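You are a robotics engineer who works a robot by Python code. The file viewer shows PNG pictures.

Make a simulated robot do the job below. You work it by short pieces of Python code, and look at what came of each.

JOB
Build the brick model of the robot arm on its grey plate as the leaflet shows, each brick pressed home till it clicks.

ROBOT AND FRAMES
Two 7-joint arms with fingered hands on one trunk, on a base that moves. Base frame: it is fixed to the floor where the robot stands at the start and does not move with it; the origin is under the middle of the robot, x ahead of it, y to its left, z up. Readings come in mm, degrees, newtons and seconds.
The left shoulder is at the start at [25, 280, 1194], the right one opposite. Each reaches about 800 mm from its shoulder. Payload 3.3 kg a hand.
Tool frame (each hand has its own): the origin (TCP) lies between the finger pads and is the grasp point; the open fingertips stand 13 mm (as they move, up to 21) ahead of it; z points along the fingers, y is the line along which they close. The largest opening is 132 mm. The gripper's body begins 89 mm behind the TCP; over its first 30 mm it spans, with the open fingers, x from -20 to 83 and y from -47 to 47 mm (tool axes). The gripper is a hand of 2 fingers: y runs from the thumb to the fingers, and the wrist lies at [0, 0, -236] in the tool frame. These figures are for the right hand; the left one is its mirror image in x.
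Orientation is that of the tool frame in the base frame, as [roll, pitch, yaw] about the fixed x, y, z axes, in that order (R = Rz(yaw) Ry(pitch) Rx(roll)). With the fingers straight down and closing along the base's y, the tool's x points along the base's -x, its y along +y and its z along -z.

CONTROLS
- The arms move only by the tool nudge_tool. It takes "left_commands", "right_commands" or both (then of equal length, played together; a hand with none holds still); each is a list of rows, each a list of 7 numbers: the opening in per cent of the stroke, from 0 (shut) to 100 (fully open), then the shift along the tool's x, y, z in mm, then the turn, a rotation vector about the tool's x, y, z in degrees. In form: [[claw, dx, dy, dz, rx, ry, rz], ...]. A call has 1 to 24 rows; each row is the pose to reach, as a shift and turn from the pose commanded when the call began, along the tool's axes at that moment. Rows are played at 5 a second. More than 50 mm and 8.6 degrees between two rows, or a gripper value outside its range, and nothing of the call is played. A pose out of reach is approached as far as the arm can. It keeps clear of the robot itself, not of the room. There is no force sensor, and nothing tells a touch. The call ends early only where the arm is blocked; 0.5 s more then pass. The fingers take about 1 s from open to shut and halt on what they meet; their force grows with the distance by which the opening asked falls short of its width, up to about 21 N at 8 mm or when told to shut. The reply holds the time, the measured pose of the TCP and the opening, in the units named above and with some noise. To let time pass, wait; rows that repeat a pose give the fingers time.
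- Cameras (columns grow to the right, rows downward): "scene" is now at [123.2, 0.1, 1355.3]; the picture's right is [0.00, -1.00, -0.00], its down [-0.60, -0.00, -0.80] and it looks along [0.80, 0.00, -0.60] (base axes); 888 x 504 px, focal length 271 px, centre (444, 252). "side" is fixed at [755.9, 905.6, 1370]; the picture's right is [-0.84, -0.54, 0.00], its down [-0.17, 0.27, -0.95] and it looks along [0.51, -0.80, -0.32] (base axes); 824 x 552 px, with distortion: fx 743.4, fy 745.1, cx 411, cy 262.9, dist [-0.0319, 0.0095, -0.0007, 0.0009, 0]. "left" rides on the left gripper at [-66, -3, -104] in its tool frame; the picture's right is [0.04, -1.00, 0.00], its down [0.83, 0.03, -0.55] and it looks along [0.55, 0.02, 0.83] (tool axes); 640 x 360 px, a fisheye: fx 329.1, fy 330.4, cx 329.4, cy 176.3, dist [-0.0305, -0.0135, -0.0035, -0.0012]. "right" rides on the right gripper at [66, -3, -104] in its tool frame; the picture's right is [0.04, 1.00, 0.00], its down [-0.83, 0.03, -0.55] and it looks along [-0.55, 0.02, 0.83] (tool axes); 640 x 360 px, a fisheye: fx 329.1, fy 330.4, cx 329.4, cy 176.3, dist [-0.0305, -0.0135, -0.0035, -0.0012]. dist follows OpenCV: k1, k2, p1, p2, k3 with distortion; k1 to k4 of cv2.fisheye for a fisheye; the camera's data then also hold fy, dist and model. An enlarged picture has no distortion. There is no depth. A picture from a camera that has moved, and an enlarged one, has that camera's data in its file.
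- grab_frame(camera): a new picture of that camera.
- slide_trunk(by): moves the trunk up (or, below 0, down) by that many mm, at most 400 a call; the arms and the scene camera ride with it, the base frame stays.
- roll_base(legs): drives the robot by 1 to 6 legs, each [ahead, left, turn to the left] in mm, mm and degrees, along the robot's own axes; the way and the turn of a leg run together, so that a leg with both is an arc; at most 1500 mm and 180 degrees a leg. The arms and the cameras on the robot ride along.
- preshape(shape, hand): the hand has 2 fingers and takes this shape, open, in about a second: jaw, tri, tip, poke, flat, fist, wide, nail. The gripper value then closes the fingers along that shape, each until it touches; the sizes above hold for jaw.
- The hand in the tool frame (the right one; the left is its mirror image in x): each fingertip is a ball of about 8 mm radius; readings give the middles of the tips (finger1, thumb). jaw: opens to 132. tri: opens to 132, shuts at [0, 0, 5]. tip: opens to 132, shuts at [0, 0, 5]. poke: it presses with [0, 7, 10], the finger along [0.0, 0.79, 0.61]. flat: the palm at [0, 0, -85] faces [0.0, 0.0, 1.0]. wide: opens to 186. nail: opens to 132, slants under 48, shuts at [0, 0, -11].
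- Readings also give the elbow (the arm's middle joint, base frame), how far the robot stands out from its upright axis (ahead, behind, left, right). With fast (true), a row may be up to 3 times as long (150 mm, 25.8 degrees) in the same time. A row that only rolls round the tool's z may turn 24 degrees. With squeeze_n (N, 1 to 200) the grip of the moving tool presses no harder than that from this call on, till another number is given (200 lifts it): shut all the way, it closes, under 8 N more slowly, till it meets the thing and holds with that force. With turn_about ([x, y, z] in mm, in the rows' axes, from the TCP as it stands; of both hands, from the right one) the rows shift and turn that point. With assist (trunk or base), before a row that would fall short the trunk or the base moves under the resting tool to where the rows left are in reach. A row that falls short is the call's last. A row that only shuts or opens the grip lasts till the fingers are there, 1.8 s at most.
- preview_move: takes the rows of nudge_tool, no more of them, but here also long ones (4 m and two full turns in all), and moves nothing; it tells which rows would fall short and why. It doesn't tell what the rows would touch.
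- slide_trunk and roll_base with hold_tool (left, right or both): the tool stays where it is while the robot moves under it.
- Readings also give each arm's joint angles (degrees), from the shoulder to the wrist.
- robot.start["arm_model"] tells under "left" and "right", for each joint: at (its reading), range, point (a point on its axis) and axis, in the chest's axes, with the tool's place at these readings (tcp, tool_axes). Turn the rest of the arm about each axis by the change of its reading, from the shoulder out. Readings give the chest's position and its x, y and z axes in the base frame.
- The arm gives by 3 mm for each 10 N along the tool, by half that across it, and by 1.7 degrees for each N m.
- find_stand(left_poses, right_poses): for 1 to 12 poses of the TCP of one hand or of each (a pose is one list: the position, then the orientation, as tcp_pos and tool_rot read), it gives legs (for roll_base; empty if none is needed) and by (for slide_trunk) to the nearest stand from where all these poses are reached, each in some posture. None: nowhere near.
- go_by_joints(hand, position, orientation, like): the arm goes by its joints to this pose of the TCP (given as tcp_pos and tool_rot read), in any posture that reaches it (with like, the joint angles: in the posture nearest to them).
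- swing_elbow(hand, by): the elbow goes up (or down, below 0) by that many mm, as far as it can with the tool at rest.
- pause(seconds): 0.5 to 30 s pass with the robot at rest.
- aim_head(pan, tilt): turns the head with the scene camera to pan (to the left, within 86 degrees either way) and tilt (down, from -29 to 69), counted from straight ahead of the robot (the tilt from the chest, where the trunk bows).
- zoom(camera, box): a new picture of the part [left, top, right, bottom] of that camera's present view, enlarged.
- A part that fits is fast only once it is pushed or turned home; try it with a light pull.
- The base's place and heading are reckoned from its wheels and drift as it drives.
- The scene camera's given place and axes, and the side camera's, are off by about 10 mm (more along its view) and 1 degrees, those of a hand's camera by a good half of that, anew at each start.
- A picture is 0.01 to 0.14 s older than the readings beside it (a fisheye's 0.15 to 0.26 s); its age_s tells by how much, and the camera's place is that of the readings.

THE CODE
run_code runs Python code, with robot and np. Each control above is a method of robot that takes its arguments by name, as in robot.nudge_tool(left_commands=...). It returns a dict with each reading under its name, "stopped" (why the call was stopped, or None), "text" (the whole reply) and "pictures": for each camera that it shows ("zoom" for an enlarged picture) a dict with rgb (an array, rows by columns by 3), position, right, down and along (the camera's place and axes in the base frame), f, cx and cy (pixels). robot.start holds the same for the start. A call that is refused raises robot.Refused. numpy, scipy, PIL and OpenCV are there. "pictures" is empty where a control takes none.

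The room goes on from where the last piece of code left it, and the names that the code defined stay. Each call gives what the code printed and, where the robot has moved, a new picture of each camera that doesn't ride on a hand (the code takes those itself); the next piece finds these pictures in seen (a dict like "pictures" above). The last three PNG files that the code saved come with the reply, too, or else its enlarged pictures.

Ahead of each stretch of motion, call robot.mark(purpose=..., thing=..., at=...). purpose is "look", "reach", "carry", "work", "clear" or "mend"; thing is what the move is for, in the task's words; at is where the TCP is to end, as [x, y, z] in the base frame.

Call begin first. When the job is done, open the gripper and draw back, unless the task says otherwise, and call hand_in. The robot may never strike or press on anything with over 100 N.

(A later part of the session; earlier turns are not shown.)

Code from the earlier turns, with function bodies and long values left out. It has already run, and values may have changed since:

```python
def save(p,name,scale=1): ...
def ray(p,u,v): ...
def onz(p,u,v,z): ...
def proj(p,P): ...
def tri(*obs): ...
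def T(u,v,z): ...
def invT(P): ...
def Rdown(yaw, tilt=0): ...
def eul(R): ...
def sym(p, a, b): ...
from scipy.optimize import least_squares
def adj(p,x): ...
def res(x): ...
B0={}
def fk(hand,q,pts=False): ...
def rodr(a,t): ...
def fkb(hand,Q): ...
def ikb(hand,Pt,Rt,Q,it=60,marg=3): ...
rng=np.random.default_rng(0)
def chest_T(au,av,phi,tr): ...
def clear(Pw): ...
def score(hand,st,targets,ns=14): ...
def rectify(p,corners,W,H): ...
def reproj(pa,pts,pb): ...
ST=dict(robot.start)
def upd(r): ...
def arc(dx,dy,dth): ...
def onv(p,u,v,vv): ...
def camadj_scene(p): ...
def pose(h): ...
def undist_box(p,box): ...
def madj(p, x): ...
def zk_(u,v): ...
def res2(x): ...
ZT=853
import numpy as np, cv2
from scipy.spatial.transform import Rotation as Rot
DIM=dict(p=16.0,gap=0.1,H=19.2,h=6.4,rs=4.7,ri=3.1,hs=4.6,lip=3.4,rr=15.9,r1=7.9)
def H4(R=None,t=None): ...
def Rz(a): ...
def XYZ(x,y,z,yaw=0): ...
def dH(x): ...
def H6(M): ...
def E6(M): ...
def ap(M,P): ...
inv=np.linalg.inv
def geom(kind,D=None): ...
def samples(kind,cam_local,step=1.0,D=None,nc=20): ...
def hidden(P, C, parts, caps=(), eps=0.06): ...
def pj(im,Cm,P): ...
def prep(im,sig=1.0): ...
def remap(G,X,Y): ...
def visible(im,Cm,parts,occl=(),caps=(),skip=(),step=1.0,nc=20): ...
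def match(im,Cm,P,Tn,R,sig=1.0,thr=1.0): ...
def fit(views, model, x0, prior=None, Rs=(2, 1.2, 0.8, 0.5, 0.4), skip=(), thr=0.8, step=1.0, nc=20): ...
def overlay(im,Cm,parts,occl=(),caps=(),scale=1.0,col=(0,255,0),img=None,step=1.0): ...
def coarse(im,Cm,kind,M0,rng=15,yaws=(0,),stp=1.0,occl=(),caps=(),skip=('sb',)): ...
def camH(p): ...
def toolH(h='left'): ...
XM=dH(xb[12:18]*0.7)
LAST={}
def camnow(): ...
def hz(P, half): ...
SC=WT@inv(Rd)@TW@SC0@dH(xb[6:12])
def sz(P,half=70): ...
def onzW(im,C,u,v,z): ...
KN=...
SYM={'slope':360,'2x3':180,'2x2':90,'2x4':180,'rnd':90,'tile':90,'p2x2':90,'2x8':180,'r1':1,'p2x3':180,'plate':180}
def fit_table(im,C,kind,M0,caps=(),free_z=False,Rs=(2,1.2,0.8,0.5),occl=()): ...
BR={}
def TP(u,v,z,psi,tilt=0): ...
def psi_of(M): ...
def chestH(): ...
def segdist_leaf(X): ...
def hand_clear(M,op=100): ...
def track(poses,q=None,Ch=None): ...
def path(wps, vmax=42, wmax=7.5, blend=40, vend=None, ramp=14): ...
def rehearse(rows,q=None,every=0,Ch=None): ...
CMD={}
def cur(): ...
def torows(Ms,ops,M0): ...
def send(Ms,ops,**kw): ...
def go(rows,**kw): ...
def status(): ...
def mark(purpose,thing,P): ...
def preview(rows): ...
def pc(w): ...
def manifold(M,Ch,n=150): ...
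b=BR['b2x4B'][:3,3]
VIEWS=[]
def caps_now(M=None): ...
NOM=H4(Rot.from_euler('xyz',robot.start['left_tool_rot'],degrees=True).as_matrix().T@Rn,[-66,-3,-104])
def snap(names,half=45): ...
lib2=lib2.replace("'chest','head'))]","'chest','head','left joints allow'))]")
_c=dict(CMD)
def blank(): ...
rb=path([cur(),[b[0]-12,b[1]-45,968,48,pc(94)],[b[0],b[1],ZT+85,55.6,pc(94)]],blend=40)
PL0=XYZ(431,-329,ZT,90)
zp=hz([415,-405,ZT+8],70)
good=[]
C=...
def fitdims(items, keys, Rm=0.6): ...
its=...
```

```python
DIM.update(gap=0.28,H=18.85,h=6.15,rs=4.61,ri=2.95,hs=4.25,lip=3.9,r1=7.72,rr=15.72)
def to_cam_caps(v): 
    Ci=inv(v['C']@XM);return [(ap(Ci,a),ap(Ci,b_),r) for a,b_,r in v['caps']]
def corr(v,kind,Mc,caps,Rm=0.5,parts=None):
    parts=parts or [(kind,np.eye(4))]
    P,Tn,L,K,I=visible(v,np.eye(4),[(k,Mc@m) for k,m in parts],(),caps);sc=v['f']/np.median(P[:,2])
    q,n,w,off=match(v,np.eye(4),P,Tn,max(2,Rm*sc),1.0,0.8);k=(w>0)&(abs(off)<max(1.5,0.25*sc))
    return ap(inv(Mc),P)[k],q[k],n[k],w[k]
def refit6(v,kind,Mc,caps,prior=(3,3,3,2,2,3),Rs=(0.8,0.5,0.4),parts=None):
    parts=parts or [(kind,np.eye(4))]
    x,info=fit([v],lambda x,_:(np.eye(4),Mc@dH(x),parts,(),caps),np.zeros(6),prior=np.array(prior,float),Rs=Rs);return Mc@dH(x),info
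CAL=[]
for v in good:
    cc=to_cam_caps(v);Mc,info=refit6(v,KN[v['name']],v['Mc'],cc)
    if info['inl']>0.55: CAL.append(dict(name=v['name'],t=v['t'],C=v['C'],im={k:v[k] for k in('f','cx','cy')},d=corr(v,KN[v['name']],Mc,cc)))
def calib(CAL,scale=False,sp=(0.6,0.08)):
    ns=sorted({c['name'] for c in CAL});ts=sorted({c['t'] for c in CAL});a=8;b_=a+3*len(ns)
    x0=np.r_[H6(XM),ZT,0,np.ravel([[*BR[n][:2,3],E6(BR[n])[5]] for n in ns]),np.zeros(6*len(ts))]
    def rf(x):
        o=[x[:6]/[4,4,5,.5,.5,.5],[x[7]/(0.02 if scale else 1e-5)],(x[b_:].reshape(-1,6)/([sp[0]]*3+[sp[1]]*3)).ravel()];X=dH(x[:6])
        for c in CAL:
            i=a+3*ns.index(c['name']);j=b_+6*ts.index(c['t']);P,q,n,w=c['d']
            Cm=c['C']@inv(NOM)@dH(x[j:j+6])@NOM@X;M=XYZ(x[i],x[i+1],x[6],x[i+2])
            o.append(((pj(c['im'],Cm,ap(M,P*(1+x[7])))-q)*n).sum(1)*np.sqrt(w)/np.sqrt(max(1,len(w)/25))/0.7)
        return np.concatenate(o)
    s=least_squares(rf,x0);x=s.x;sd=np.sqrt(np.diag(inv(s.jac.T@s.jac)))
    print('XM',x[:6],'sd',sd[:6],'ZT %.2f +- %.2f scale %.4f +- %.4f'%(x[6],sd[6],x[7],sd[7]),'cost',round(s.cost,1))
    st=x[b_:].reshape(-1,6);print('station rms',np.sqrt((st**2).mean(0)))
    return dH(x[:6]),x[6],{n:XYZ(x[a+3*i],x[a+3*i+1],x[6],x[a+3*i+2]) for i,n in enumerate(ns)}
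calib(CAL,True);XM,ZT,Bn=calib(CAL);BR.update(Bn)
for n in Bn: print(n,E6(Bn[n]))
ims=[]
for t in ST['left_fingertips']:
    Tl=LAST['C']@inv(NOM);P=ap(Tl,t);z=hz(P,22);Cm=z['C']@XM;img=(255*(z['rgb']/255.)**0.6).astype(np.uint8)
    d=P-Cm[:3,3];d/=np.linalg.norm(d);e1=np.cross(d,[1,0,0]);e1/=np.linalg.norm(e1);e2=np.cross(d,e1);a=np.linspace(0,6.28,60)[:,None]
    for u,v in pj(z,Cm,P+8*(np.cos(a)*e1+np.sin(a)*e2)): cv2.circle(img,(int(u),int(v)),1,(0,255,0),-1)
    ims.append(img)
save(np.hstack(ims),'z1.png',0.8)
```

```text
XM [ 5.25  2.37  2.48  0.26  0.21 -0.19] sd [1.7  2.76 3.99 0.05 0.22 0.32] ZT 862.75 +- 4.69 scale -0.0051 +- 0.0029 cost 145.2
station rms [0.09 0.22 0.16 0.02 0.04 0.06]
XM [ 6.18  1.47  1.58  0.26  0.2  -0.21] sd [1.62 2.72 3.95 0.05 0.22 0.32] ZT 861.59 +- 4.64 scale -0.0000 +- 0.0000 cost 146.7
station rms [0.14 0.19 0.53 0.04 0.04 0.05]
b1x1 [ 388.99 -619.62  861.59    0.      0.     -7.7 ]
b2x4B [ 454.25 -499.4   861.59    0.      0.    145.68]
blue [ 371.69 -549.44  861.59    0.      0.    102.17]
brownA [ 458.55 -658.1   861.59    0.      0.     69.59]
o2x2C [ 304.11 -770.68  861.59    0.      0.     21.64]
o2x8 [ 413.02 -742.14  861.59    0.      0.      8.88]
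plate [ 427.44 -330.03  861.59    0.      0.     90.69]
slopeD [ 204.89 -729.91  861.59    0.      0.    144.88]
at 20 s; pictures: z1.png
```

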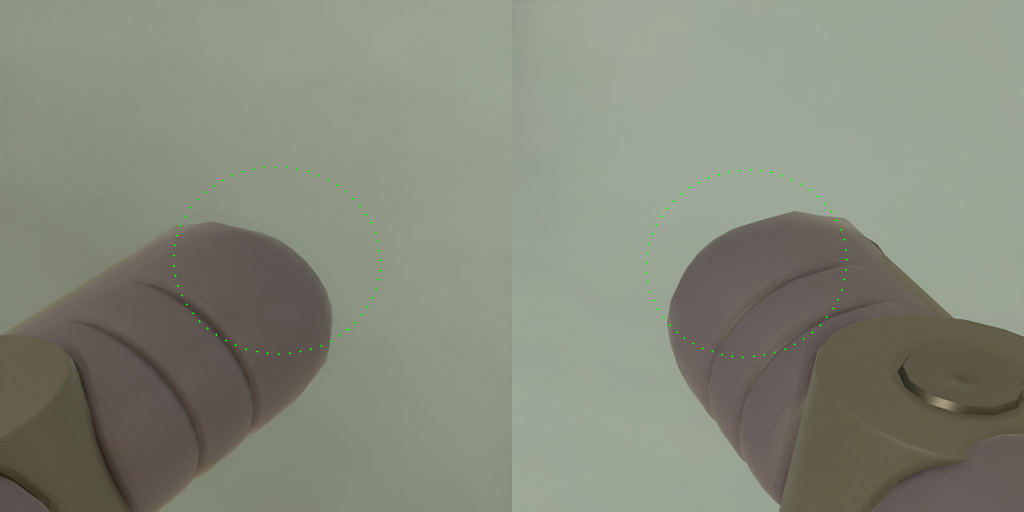

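```python
def tip_obs(show=None):
    out=[]
    Tl=LAST['C']@inv(NOM)
    for t in ST['left_fingertips']:
        P=ap(Tl,t);z=hz(P,22);I=cv2.GaussianBlur(z['rgb'].astype(np.float32),(0,0),1.5)
        m=((I[...,0]-I[...,1])>-3).astype(np.uint8);n,lab=cv2.connectedComponents(m)
        c0=pj(z,z['C']@XM,P[None])[0];sub=lab[int(c0[1]):int(c0[1])+90,int(c0[0])-40:int(c0[0])+40];k=np.bincount(sub[sub>0]).argmax()
        cs=max(cv2.findContours((lab==k).astype(np.uint8),cv2.RETR_EXTERNAL,cv2.CHAIN_APPROX_NONE)[0],key=len)[:,0].astype(float)
        d=np.c_[(cs[:,0]+.5-z['cx'])/z['f'],(cs[:,1]+.5-z['cy'])/z['f'],np.ones(len(cs))];d/=np.linalg.norm(d,axis=1)[:,None]
        Pc=ap(inv(NOM@XM),t);dist=np.linalg.norm(Pc);ax=inv(NOM@XM)[:3,:3]@[0,-np.sign(t[1])*0.5,1]
        for it in range(6):
            e=Pc/dist;rad=d-np.outer(d@e,e);rn=np.linalg.norm(rad,axis=1);a2=ax-(ax@e)*e;a2/=np.linalg.norm(a2)
            k=(rad@a2/rn>np.cos(np.radians(85)))&(rn*dist<14)
            s=least_squares(lambda x:np.linalg.norm(np.cross(d[k],(Pc+x)/np.linalg.norm(Pc+x)),axis=1)*dist-8,np.zeros(3),loss='soft_l1',f_scale=0.2,bounds=(-9,9));Pc=Pc+s.x;Pc*=dist/np.linalg.norm(Pc)
        print('tip',t,'dir',Pc,'rms %.2f'%np.sqrt(np.mean(s.fun**2)),k.sum());out.append((np.array(t,float),Pc/dist))
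        if show is not None:
            img=(255*(z['rgb']/255.)**0.6).astype(np.uint8);e=Pc/dist;e1=np.cross(e,[1,0,0]);e1/=np.linalg.norm(e1);e2=np.cross(e,e1);a=np.linspace(0,6.28,60)[:,None]
            for u,v in pj(z,np.eye(4),Pc+8*(np.cos(a)*e1+np.sin(a)*e2)): cv2.circle(img,(int(u),int(v)),1,(0,255,0),-1)
            show.append(img)
    return out
ims=[];TIPS=tip_obs(ims);save(np.hstack(ims),'z1.png',0.7)
def calib(CAL,scale=False,sp=(0.6,0.08)):
    ns=sorted({c['name'] for c in CAL});ts=sorted({c['t'] for c in CAL});a=8;b_=a+3*len(ns)
    x0=np.r_[H6(XM),ZT,0,np.ravel([[*BR[n][:2,3],E6(BR[n])[5]] for n in ns]),np.zeros(6*len(ts))]
    def rf(x):
        o=[x[:6]/[4,4,5,.5,.5,.5],[x[7]/(0.02 if scale else 1e-5)],(x[b_:].reshape(-1,6)/([sp[0]]*3+[sp[1]]*3)).ravel()];X=dH(x[:6])
        for t,d in TIPS: o.append(np.cross(ap(inv(NOM@X),t),d)/0.6)
        for c in CAL:
            i=a+3*ns.index(c['name']);j=b_+6*ts.index(c['t']);P,q,n,w=c['d']
            Cm=c['C']@inv(NOM)@dH(x[j:j+6])@NOM@X;M=XYZ(x[i],x[i+1],x[6],x[i+2])
            o.append(((pj(c['im'],Cm,ap(M,P*(1+x[7])))-q)*n).sum(1)*np.sqrt(w)/np.sqrt(max(1,len(w)/25))/0.7)
        return np.concatenate(o)
    s=least_squares(rf,x0);x=s.x;sd=np.sqrt(np.diag(inv(s.jac.T@s.jac)))
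    print('XM',x[:6],'sd',sd[:6],'ZT %.2f +- %.2f scale %.4f +- %.4f'%(x[6],sd[6],x[7],sd[7]),'cost',round(s.cost,1))
    st=x[b_:].reshape(-1,6);print('station rms',np.sqrt((st**2).mean(0)),'tips',[np.cross(ap(inv(NOM@dH(x[:6])),t),d) for t,d in TIPS][:2])
    return dH(x[:6]),x[6],{n:XYZ(x[a+3*i],x[a+3*i+1],x[6],x[a+3*i+2]) for i,n in enumerate(ns)}
calib(CAL,True);XM,ZT,Bn=calib(CAL);BR.update(Bn)
for n in Bn: print(n,E6(Bn[n]))
zs1=sz([440,-450,900],95);Tl=LAST['C']@inv(NOM)
img=overlay(zs1,SC,[(KN[n],BR[n]) for n in('plate','b2x4B','blue','b1x1','brownA')],step=3,scale=1.5)
for u,v in pj(zs1,SC,ap(Tl,np.array(ST['left_fingertips'])))*1.5: cv2.circle(img,(int(u),int(v)),30,(255,0,0),1)
save(img,'z2.png')
```

```text
tip [-0.2, 54.1, 5.1] dir [-64.47   0.14 125.12] rms 0.31 341
tip [-0.4, -56.3, 5.1] dir [ 51.25  -4.01 124.01] rms 0.54 341
XM [ 6.89 -3.26  8.97  0.26  0.13 -0.12] sd [0.58 0.43 0.92 0.05 0.1  0.14] ZT 852.98 +- 0.91 scale -0.0005 +- 0.0019 cost 149.2
station rms [0.16 0.26 0.45 0.04 0.04 0.05] tips [array([-0.33, -0.09, -0.17]), array([-0.09, -0.45,  0.02])]
XM [ 6.94 -3.28  8.86  0.26  0.13 -0.12] sd [0.55 0.42 0.84 0.05 0.1  0.14] ZT 852.90 +- 0.87 scale -0.0000 +- 0.0000 cost 149.2
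station rms [0.15 0.23 0.51 0.04 0.04 0.05] tips [array([-0.31, -0.1 , -0.16]), array([-0.06, -0.36,  0.01])]
b1x1 [ 389.02 -620.13  852.9     0.      0.     -7.69]
b2x4B [ 454.54 -500.02  852.9     0.      0.    145.57]
blue [ 371.86 -549.91  852.9     0.      0.    102.06]
brownA [ 458.5  -658.75  852.9     0.      0.     69.47]
o2x2C [ 303.83 -771.04  852.9     0.      0.     21.53]
o2x8 [ 412.81 -742.71  852.9     0.      0.      8.77]
plate [ 428.06 -330.59  852.9     0.      0.     90.57]
slopeD [ 204.67 -730.08  852.9     0.      0.    144.77]
at 20 s; pictures: z1.png, z2.png
```

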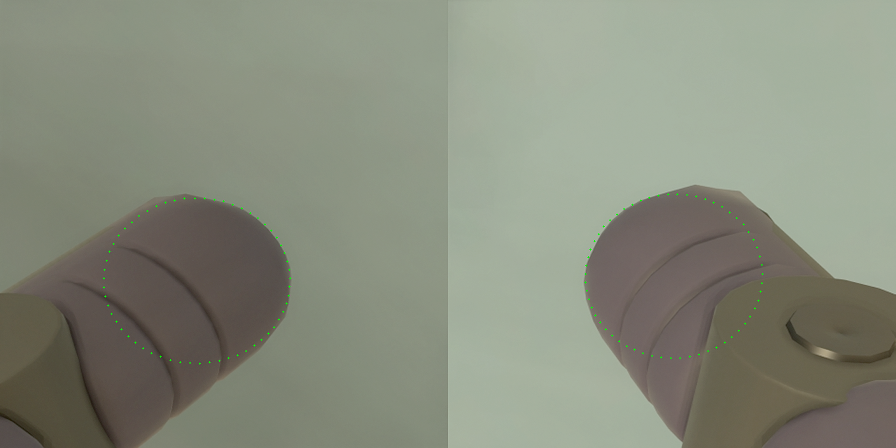

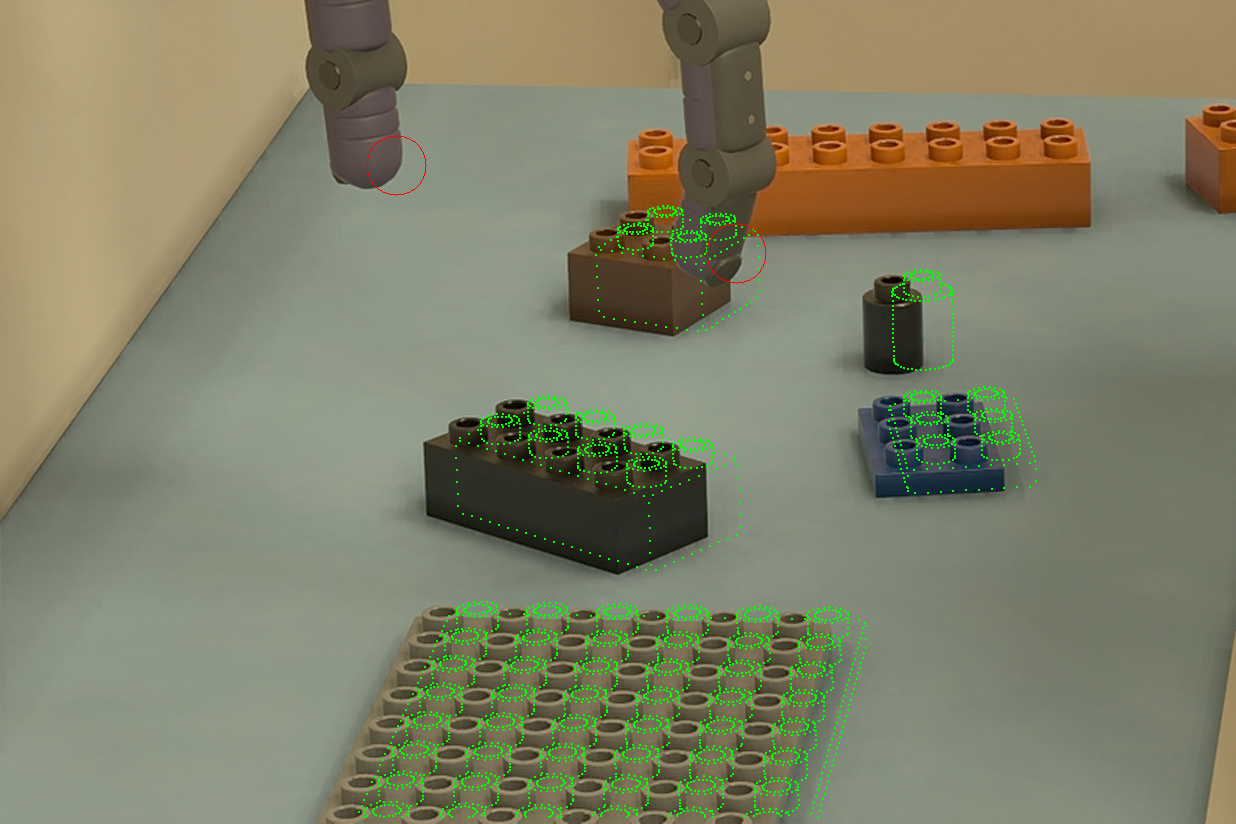

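```python
SC=SC@dH([0,0,0,np.degrees(-4/1.5/zs1['f']),np.degrees(32/1.5/zs1['f']),0])
zs2=sz([430,-300,865],60);zs3=sz([380,-700,865],70)
known=['plate','b2x4B','blue','b1x1','brownA','o2x8','o2x2C']
Tl=LAST['C']@inv(NOM);cp=caps_now()
def mdl(x,v): return SC@dH(x),np.eye(4),[(KN[n],BR[n]) for n in known],(),cp
x,info=fit([zs1,zs2,zs3],mdl,np.zeros(6),prior=np.array([15,15,15,1,1,1.]),Rs=(3,2,1.2,0.8,0.6),step=2,nc=12);print(x,info);SC=SC@dH(x)
img=overlay(zs1,SC,[(KN[n],BR[n]) for n in known],step=3,scale=1.2)
for u,v in pj(zs1,SC,ap(Tl,np.array(ST['left_fingertips'])))*1.2: cv2.circle(img,(int(u),int(v)),25,(255,0,0),1)
save(img,'z2.png');ims=[]
for n in ['slopeA','o2x3','o2x2A','b2x4A','o2x2B','brndA','slopeB','white','brndB']:
    P=np.r_[B0[n][:2]+[-10,-2],ZT];z=sz(P+[0,0,10],50)
    M,s=coarse(z,SC,KN[n],XYZ(*P),rng=24,yaws=np.arange(0,SYM[KN[n]],5),stp=1.5)
    M,info=fit_table(z,SC,KN[n],M);BR[n]=M;print(n,E6(M),info['inl'],info['rms'])
    ims.append(cv2.resize(overlay(z,SC,[(KN[n],M)],step=2)[75:475,162:662],(350,280),interpolation=cv2.INTER_AREA))
save(np.vstack([np.hstack(ims[i:i+3]) for i in(0,3,6)]),'z1.png')
```

```text
[ 7.97  1.06  1.3   0.14 -0.33 -0.18] {'n': 8184, 'inl': 0.9, 'rms': 0.49, 'sd': array([0.32, 0.32, 0.54, 0.01, 0.01, 0.02])}
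slopeA [489.79 -71.14 852.9    0.     0.   135.31] 0.87 0.34
o2x3 [ 484.87 -153.71  852.9     0.      0.     36.53] 0.97 0.38
o2x2A [ 537.93 -241.88  852.9     0.      0.     69.49] 0.93 0.4
b2x4A [410.72 -87.57 852.9    0.     0.   102.41] 0.96 0.48
o2x2B [286.17 -89.39 852.9    0.     0.    72.74] 0.98 0.38
brndA [204.61 -86.52 852.9    0.     0.    23.03] 0.89 0.52
slopeB [120.74 -66.59 852.9    0.     0.   -94.19] 0.95 0.39
white [ 59.6  -56.63 852.9    0.     0.    84.97] 0.92 0.48
brndB [  41.29 -258.38  852.9     0.      0.     21.41] 0.84 0.53
at 20 s; pictures: z2.png, z1.png
```

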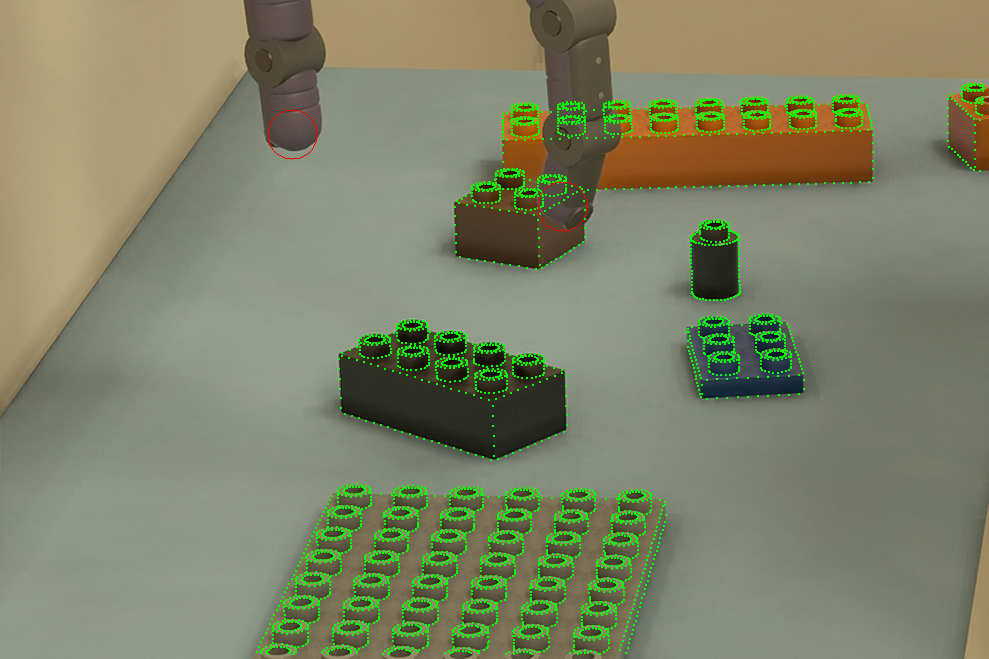

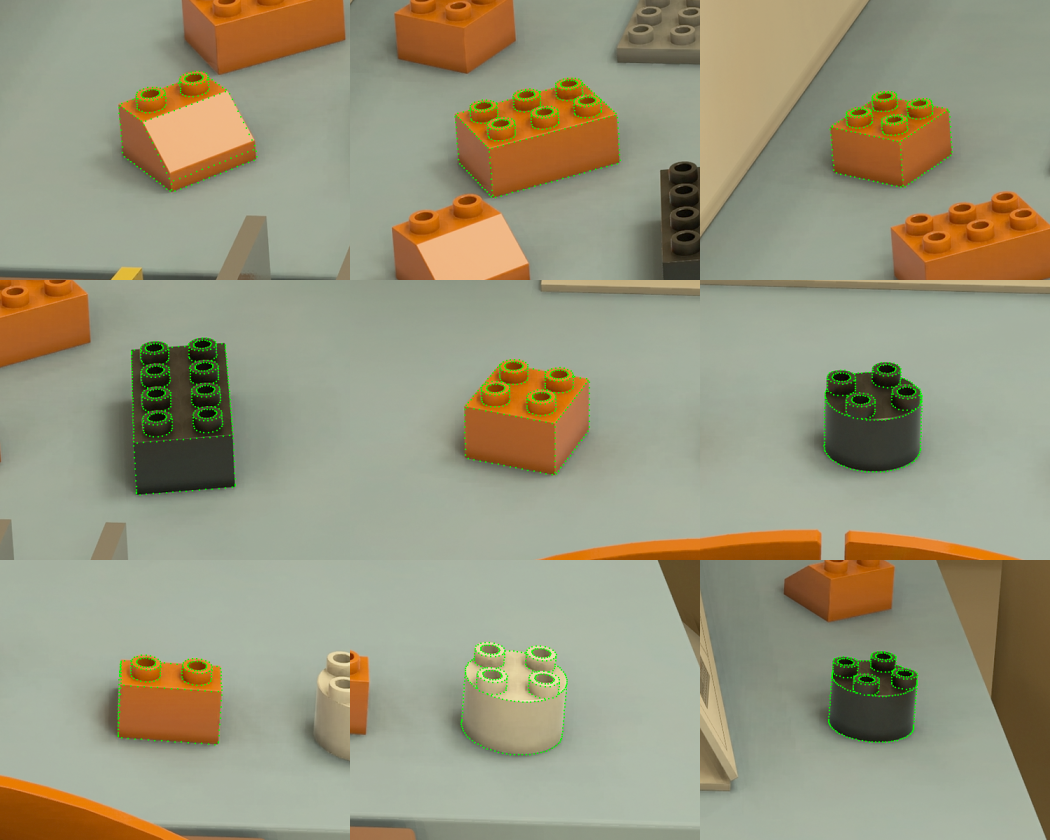

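```python
DIM['lip']=4.6
def toolC(): return LAST['C']@inv(NOM)
def offs(): return H6(inv(CMD['M'])@toolC())
print(offs())
CMD['M']=CMD['M']@dH([0,0,-1.2,0,0,0])   # my first commanded pose came from one noisy reading
b=BR['b2x4B'][:3,3];ps=145.57-90
g=TP(b[0],b[1],ZT+19,ps)@dH([0.3,0.8,0,0,0,0]);gp=[*g[:3,3],ps]
rows=path([cur(),[gp[0],gp[1],ZT+50,ps,pc(88)],gp+[pc(86)]],vmax=25,vend=6,blend=15);print(len(rows))
go(np.vstack([rows,gp+[0,0]]));status();camnow();print('offs',offs())
Tl=toolC();zh_=hz(b+[0,0,12],50);zs_=sz(b+[0,0,20],50);cp=caps_now()
M,info=fit_table(zh_,zh_['C']@XM,'2x4',BR['b2x4B'],cp,free_z=True);print(E6(M),info,'in tool',E6(inv(Tl)@M))
save(overlay(zh_,zh_['C']@XM,[('2x4',M)],caps=cp,step=2),'z1.png')
img=overlay(zs_,SC,[('2x4',M)],caps=cp,step=2)
for u,v in pj(zs_,SC,ap(Tl,np.array(ST['left_fingertips']))): cv2.circle(img,(int(u),int(v)),int(8*zs_['f']/1440),(255,0,0),1)
save(img,'z2.png')
```

```text
[-0.92  0.65 -1.38 -0.13 -0.11  0.29]
5
t 24.2 tcp [ 452.16 -499.9   873.2 ] psi 55.30 meas-cmd [ 0.95  1.23 -1.3  -0.2   0.1   0.27] w 55.8 tips [[-0.2, 27.3, 4.6], [0.1, -47.9, 4.8]] 
  q [  83.    76.2 -124.7   86.5  -48.3    0.6  -43.4] elbow [ 397. -356. 1314.] armclear 111 chest [-160.82 -446.58 1341.8 ]
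offs [-2.62  1.41 -0.87 -0.16 -0.21  0.17]
[ 455.06 -498.92  852.17    0.      0.    145.41] {'n': 621, 'inl': 0.37, 'rms': 0.53, 'sd': array([0.07, 0.09, 0.11, 0.18])} in tool [   1.19   -2.08   20.59 -179.79   -0.16   89.99]
at 24 s; pictures: scene, side, z1.png, z2.png
```

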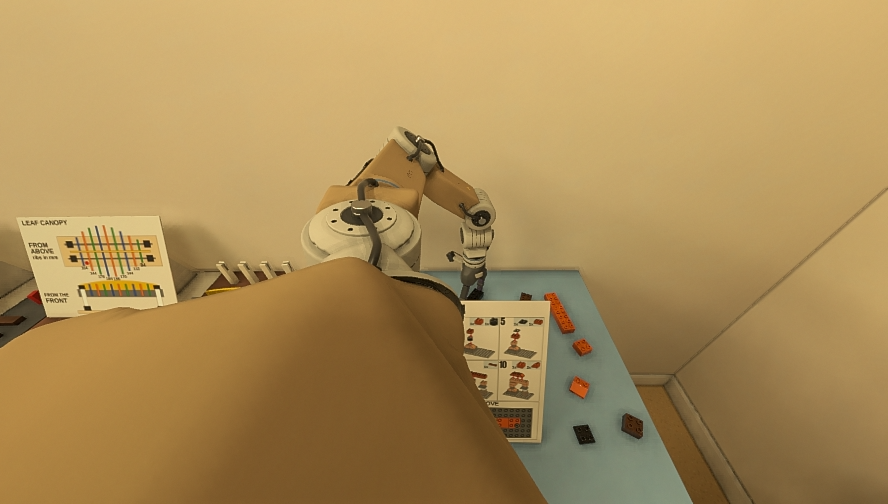

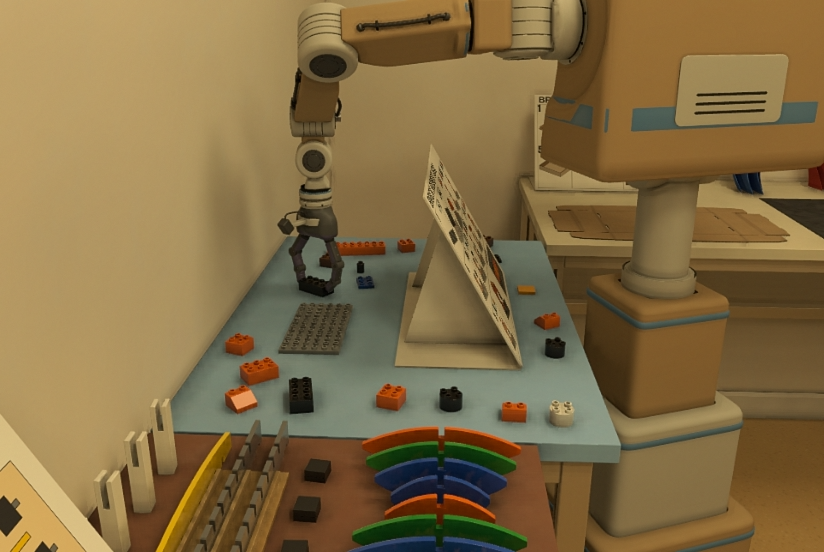

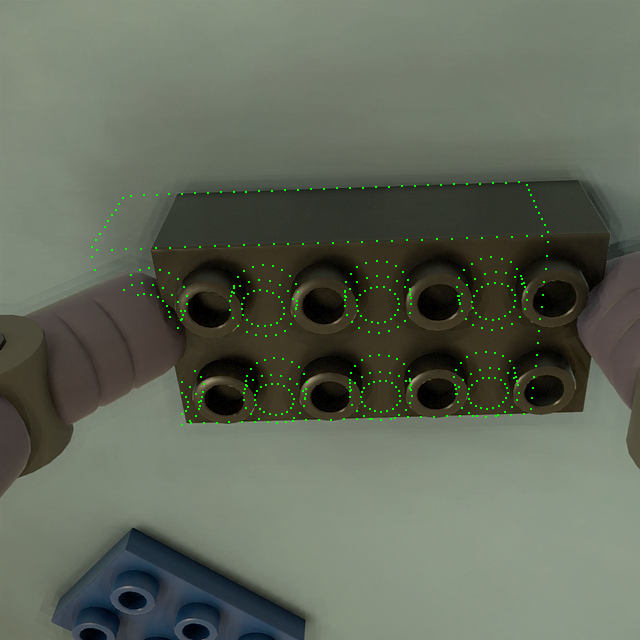

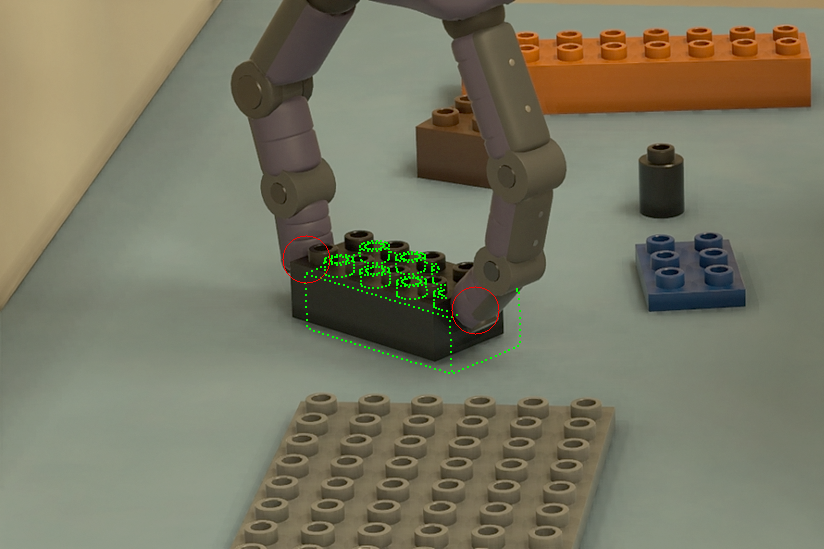

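```python
def CT(): return NOM@XM   # camera in the tool frame
def caps_tool(): return caps_now(np.eye(4))
def hzt(Pt,half): return hz(ap(toolC(),Pt),half)
def fit_held(kind,G0,z=None,search=True,prior=(3,3,3,4,4,4)):
    # G0: brick pose in the tool frame
    g=geom(kind);z=z or hzt(ap(G0,[0,0,g['h']/2]),max(g['a'],g['b'])+14);C=CT();cp=caps_tool()
    if search: G0,s=coarse(z,C,kind,G0,rng=4,yaws=(-4,-2,0,2,4),stp=0.5,caps=cp)
    c=H4(None,[0,0,g['h']*0.7])
    f=lambda x,v:(C,G0@c@dH(x)@inv(c),[(kind,np.eye(4))],(),cp)
    x,info=fit([z],f,np.zeros(6),prior=np.array(prior,float),Rs=(1.5,1.0,0.6,0.4,0.3));return f(x,0)[1],info,z
FLIP=H4(Rot.from_euler('y',180,degrees=True).as_matrix())
def showG(G): 
    e=H6(inv(FLIP@XYZ(0,0,0,90*round(E6(inv(FLIP)@G)[5]/90)))@H4(G[:3,:3]));return 'pos %s tilt %s'%(G[:3,3],G[:3,:3]@e[3:])
mid=np.mean(ST['left_fingertips'],0)
G0=H4(None,[0,mid[1],20])@FLIP@XYZ(0,0,0,90)
G,info,z=fit_held('2x4',G0);print(showG(G),info)
im1=overlay(z,CT(),[('2x4',G)],caps=caps_tool(),step=2)
# plate frame: x along the plate's length (+v), column 0 at +x ; row 0 (front) at +y
PL=BR['plate'];BH,PH=19.2,6.4
def slot(c0,c1,r0,r1,z,yaw=0): return XYZ((5.5-(c0+c1)/2)*16,(2.5-(r0+r1)/2)*16,z,yaw)
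print(E6(PL@slot(1,4,1,2,PH)))
def tool_for(Mb,G,psi_hint):
    best=None
    for k in range(4):
        Tt=Mb@XYZ(0,0,0,90*k)@inv(G);d=abs((psi_of(Tt)-psi_hint+180)%360-180)
        if best is None or d<best[0]: best=(d,Tt,k)
    return best[1],best[2]
Tt,k=tool_for(PL@slot(1,4,1,2,PH),G,0);print(E6(Tt),psi_of(Tt),k)
c=cur();hv=[*Tt[:2,3],Tt[2,3]+13,psi_of(Tt),0]
rows=path([c,[c[0],c[1],ZT+62,c[3],0],[hv[0],hv[1],ZT+62,hv[3],0],hv],blend=[22,18],vend=8);rehearse(rows)
mark('carry','black 2x4 brick',Tt[:3,3]);go(rows);status();camnow();print('offs',offs())
G2,info,z=fit_held('2x4',G);print(showG(G2),info)
save(np.hstack([im1,overlay(z,CT(),[('2x4',G2)],caps=caps_tool(),step=2)]),'z1.png')
```

```text
pos [  1.25 -10.55  20.67] tilt [0.09 0.27 0.04] {'n': 644, 'inl': 0.88, 'rms': 0.43, 'sd': array([0.03, 0.05, 0.08, 0.12, 0.19, 0.12])}
[ 411.59 -282.75  859.3     0.      0.     90.57]
[ 412.63 -272.22  879.99  179.91    0.27 -179.39] 0.6096073751054579 0
rows 12 ikerr 0.0 armclear 108 handclear 100 q [  86.  119. -128.  103.  -49.   -7. -129.] elbow [ 315. -160. 1333.]
t 27.0 tcp [ 412.55 -272.94  894.9 ] psi 0.60 meas-cmd [ 0.08 -0.71 -1.91 -0.2   0.2   0.01] w 55.8 tips [[-0.2, 27.3, 4.6], [0.1, -47.9, 4.8]] 
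  q [  83.1  118.7 -127.3  103.9  -46.7   -6.2 -127.6] elbow [ 319. -163. 1343.] armclear 108 chest [-160.73 -443.54 1342.8 ]
offs [ 0.32  2.18 -1.86 -0.03  0.04 -0.01]
pos [  1.28 -10.48  20.81] tilt [-0.12  0.09  0.11] {'n': 644, 'inl': 0.78, 'rms': 0.53, 'sd': array([0.03, 0.06, 0.09, 0.15, 0.19, 0.13])}
at 27 s; pictures: scene, side, z1.png
```

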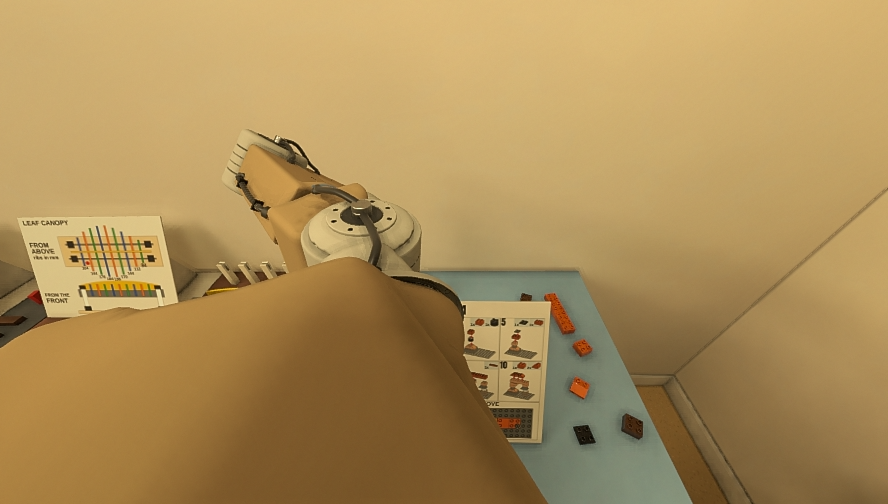

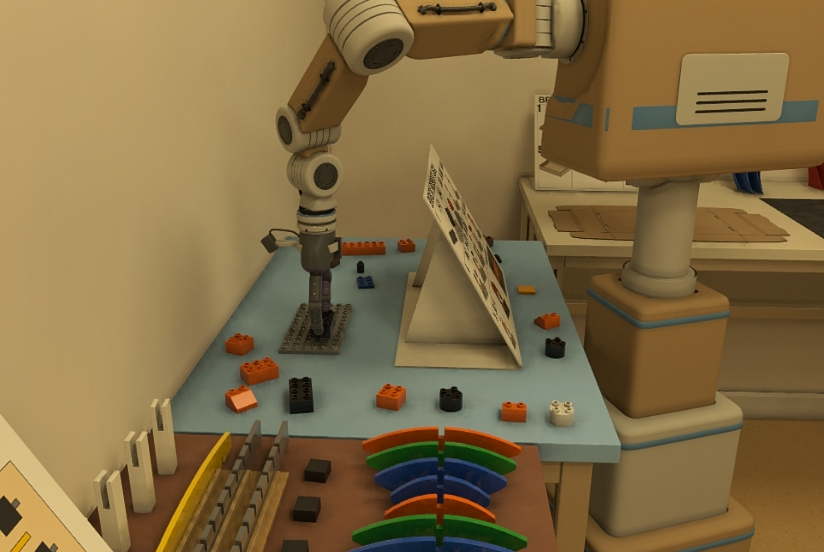

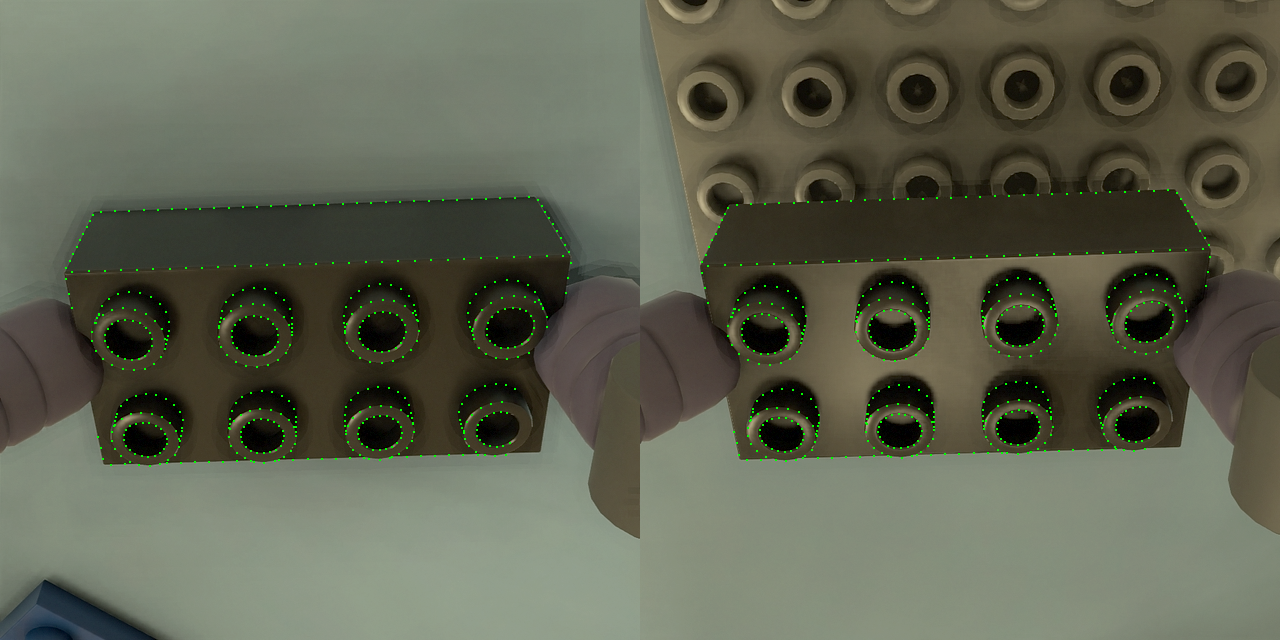

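```python
BUILT=[('plate',np.eye(4))]
def fit_struct(held=(),centres=None,search=True,parts=None,prior=(3,3,3,.4,.4,1),rng_=5):
    # pose of the plate frame in the tool frame, from the hand camera
    parts=parts or BUILT;S0_=inv(toolC())@PL;C=CT();cp=caps_tool()
    vs=[hz(ap(PL,c),h) for c,h in centres]
    if search:
        best=[]
        o=np.arange(-rng_,rng_+.1,0.5);Gd=np.array([(a,b,0) for a in o for b in o]);tot=0
        for v in vs:
            P,Tn,L,K,_=visible(v,C,[(k,S0_@m) for k,m in parts],held,cp,('sb',),step=2.5,nc=10)
            if len(P)<5: continue
            sc=v['f']/np.median((P-C[:3,3])@C[:3,2]);gx,gy=prep(v,round(max(1,0.35*sc),1));uv=pj(v,C,P);t=pj(v,C,P+.05*Tn)-uv;t/=np.linalg.norm(t,axis=1)[:,None];n=np.c_[-t[:,1],t[:,0]]
            q=np.rint(pj(v,C,(P[None]+Gd[:,None]).reshape(-1,3))).astype(int).reshape(len(Gd),len(P),2).clip(0,639)
            tot=tot+np.sqrt(np.linalg.norm(gx[q[...,1],q[...,0]]*n[:,0,None]+gy[q[...,1],q[...,0]]*n[:,1,None],axis=2)).sum(1)
        S0_=H4(None,Gd[tot.argmax()])@S0_
    c=H4(None,centres[0][0]);f=lambda x,v:(C,S0_@c@dH(x)@inv(c),parts,held,cp)
    x,info=fit(vs,f,np.zeros(6),prior=np.array(prior,float),Rs=(1.5,1.0,0.6,0.4),nc=16,step=1.3);return f(x,0)[1],info,vs
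G=G2;tg=slot(1,4,1,2,PH)
S,info,vs=fit_struct([('2x4',G)],[([48,0,8],50),([0,0,8],55)]);print(info,'plate in table',E6(toolC()@S),'by cmd',E6(CMD['M']@S))
print('brick rel. to its seat',E6(inv(tg)@inv(S)@G))
save(np.hstack([overlay(v,CT(),[(k,S@m) for k,m in BUILT]+[('2x4',G)],caps=caps_tool(),step=2) for v in vs]),'z1.png')
zs_=sz(ap(PL@tg,[0,0,15]),50);cp=[(ap(PL@inv(S),a),ap(PL@inv(S),b_),r) for a,b_,r in caps_tool()]
save(overlay(zs_,SC,[('plate',PL),('2x4',PL@inv(S)@G)],caps=cp,step=2,scale=1.3),'z2.png')
```

```text
{'n': 2549, 'inl': 0.3, 'rms': 0.62, 'sd': array([0.04, 0.03, 0.15, 0.13, 0.11, 0.03])} plate in table [ 430.56 -329.37  852.68    0.29   -0.09   90.55] by cmd [ 430.93 -331.58  850.87    0.24   -0.06   90.54]
brick rel. to its seat [ 1.06  3.1  14.79 -0.15 -0.06 -0.04]
at 27 s; pictures: z1.png, z2.png
```

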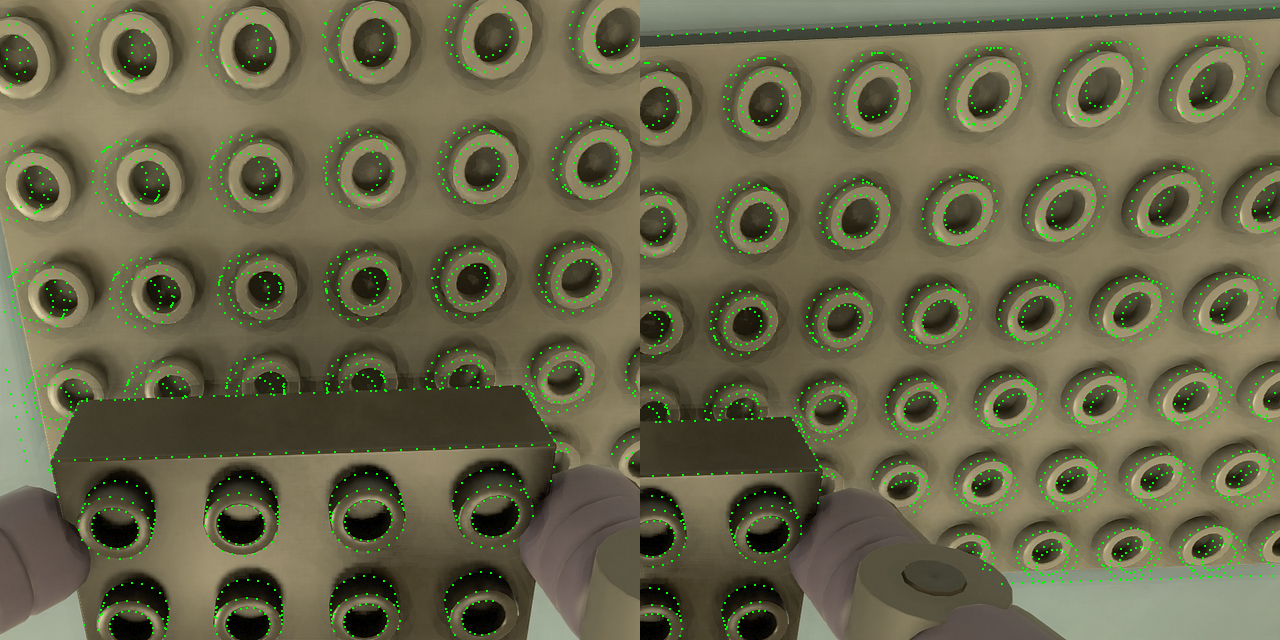

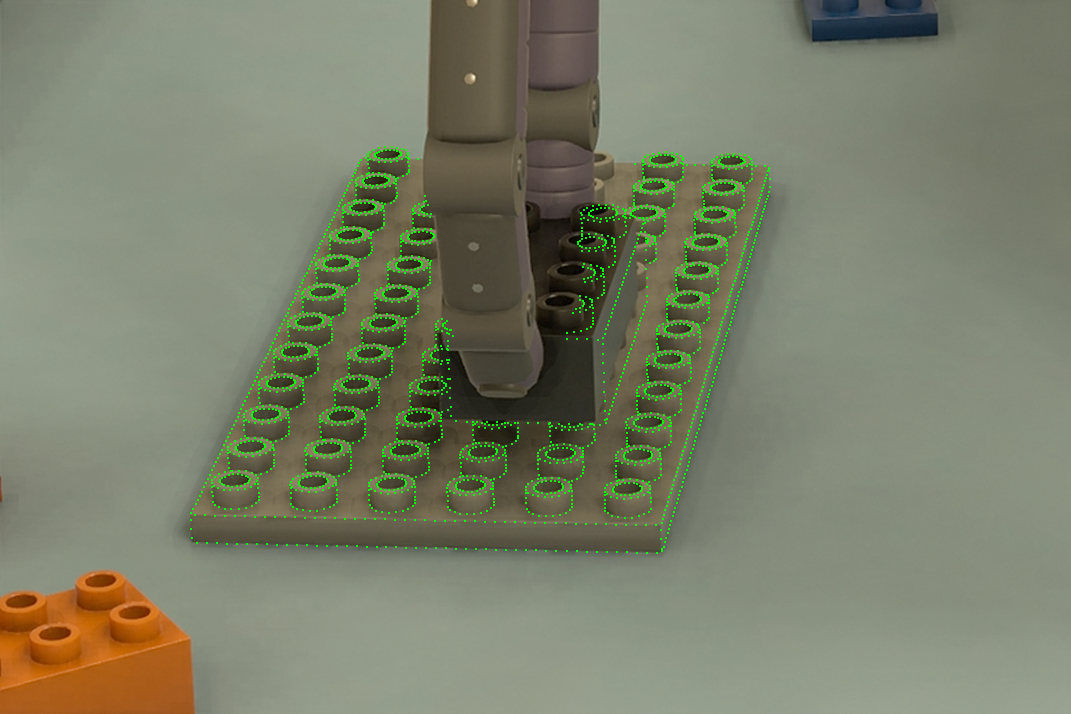

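```python
def search3(vs,C,parts,S0_,held,cp,rng_=5,rz=6,stp=0.6,centre=None):
    o=np.arange(-rng_,rng_+.1,stp);pre=[]
    for v in vs:
        P,Tn,L,K,_=visible(v,C,[(k,S0_@m) for k,m in parts],held,cp,('sb',),step=2.5,nc=10)
        if len(P)<5: continue
        if len(P)>500: k=rng.choice(len(P),500,replace=False);P=P[k];Tn=Tn[k]
        sc=v['f']/np.median((P-C[:3,3])@C[:3,2]);gx,gy=prep(v,round(max(1,0.35*sc),1));uv=pj(v,C,P);t=pj(v,C,P+.05*Tn)-uv;t/=np.linalg.norm(t,axis=1)[:,None]
        pre.append((v,P,np.c_[-t[:,1],t[:,0]],gx,gy))
    los=np.vstack([p[1] for p in pre]).mean(0)-C[:3,3];los/=np.linalg.norm(los);e1=np.cross(los,C[:3,0]);e1/=np.linalg.norm(e1);e2=np.cross(los,e1);best=(-1,None)
    for dz in np.arange(-rz,rz+.1,1.5):
        Gd=np.array([a*e1+b*e2+dz*los for a in o for b in o]);tot=0
        for v,P,n,gx,gy in pre:
            q=np.rint(pj(v,C,(P[None]+Gd[:,None]).reshape(-1,3))).astype(int).reshape(len(Gd),len(P),2);X=q[...,0].clip(0,gx.shape[1]-1);Y=q[...,1].clip(0,gx.shape[0]-1)
            tot=tot+np.sqrt(np.linalg.norm(gx[Y,X]*n[:,0,None]+gy[Y,X]*n[:,1,None],axis=2)).sum(1)
        if tot.max()>best[0]: best=(tot.max(),Gd[tot.argmax()])
    return H4(None,best[1])@S0_
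def fit_struct(held=(),centres=None,search=True,parts=None,prior=(3,3,3,.5,.5,1),rng_=5,S0_=None):
    parts=parts or BUILT;S0_=inv(toolC())@PL if S0_ is None else S0_;C=CT();cp=caps_tool()
    vs=[hz(ap(PL,c),h) for c,h in centres]
    if search: S0_=search3(vs,C,parts,S0_,held,cp,rng_)
    c=H4(None,centres[0][0]);f=lambda x,v:(C,S0_@c@dH(x)@inv(c),parts,held,cp)
    x,info=fit(vs,f,np.zeros(6),prior=np.array(prior,float),Rs=(1.2,0.9,0.7,0.5,0.4,0.3),nc=16,step=1.3);return f(x,0)[1],info,vs
S,info,vs=fit_struct([('2x4',G)],[([48,0,8],50),([0,0,8],55)]);print(info,'plate in table',E6(toolC()@S),'by cmd',E6(CMD['M']@S))
print('brick rel. to its seat',E6(inv(tg)@inv(S)@G))
save(np.hstack([overlay(v,CT(),[(k,S@m) for k,m in BUILT]+[('2x4',G)],caps=caps_tool(),step=2) for v in vs]),'z1.png')
cp=[(ap(PL@inv(S),a),ap(PL@inv(S),b_),r) for a,b_,r in caps_tool()]
save(overlay(zs_,SC,[('plate',PL),('2x4',PL@inv(S)@G)],caps=cp,step=2,scale=1.3),'z2.png')
```

```text
{'n': 2822, 'inl': 0.88, 'rms': 0.46, 'sd': array([0.02, 0.02, 0.06, 0.06, 0.04, 0.01])} plate in table [ 429.28 -331.77  847.06    0.06   -0.2    90.58] by cmd [ 429.65 -333.97  845.25    0.02   -0.17   90.57]
brick rel. to its seat [ 3.51  1.69 20.38  0.08  0.06 -0.07]
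at 27 s; pictures: z1.png, z2.png
```

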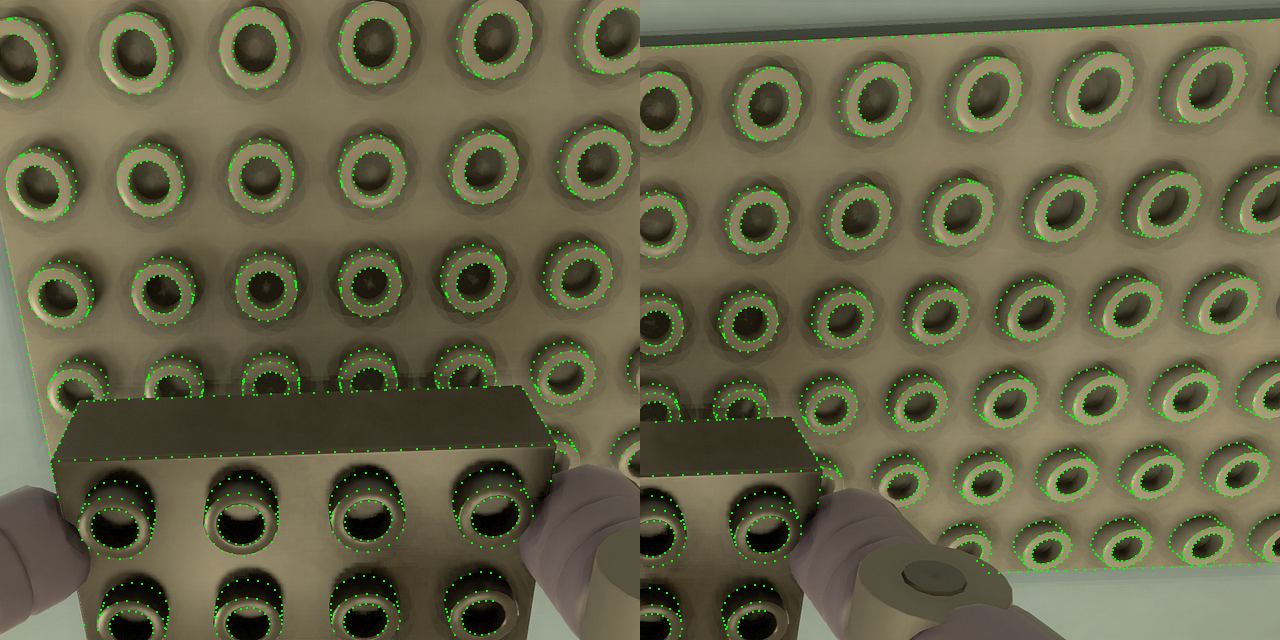

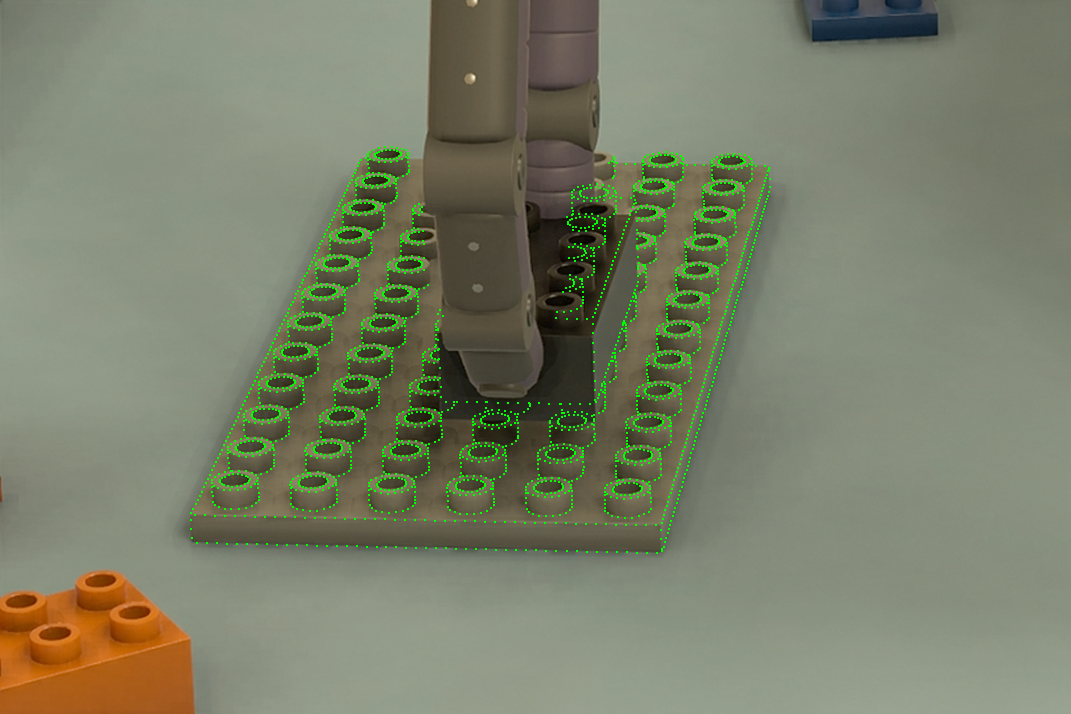

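```python
r=upd(robot.pause(seconds=0.5));status();camnow();print('offs',offs())
G,info,z=fit_held('2x4',G);print(showG(G),info)
S,info,vs=fit_struct([('2x4',G)],[([48,0,8],50),([0,0,8],55)]);print(info,'plate in table',E6(toolC()@S),'by cmd',E6(CMD['M']@S))
print('brick rel. to its seat',E6(inv(tg)@inv(S)@G))
zs_=sz(ap(PL@tg,[0,0,15]),50)
cp=[(ap(PL@inv(S),a),ap(PL@inv(S),b_),r) for a,b_,r in caps_tool()]
save(overlay(zs_,SC,[('plate',PL),('2x4',PL@inv(S)@G)],caps=cp,step=2,scale=1.3)[100:600,150:850],'z2.png')
```

```text
t 27.5 tcp [ 412.6  -272.85  895.1 ] psi 0.70 meas-cmd [ 0.03 -0.63 -2.11 -0.2   0.1  -0.09] w 55.8 tips [[-0.2, 27.3, 4.6], [0.1, -47.9, 4.8]] 
  q [  83.1  118.7 -127.3  103.9  -46.7   -6.2 -127.6] elbow [ 316. -163. 1341.] armclear 108 chest [-160.99 -443.39 1342.8 ]
offs [ 0.24  2.22 -2.08 -0.01 -0.03 -0.06]
pos [  1.27 -10.46  20.79] tilt [-0.18  0.11  0.15] {'n': 644, 'inl': 0.77, 'rms': 0.52, 'sd': array([0.03, 0.06, 0.09, 0.15, 0.19, 0.12])}
{'n': 2676, 'inl': 0.87, 'rms': 0.47, 'sd': array([0.02, 0.02, 0.06, 0.06, 0.04, 0.01])} plate in table [ 429.29 -331.31  851.55    0.08   -0.16   90.55] by cmd [ 429.47 -333.56  849.48    0.1    -0.15   90.48]
brick rel. to its seat [ 3.08  1.61 16.15  0.   -0.03 -0.02]
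at 27 s; pictures: scene, side, z2.png
```

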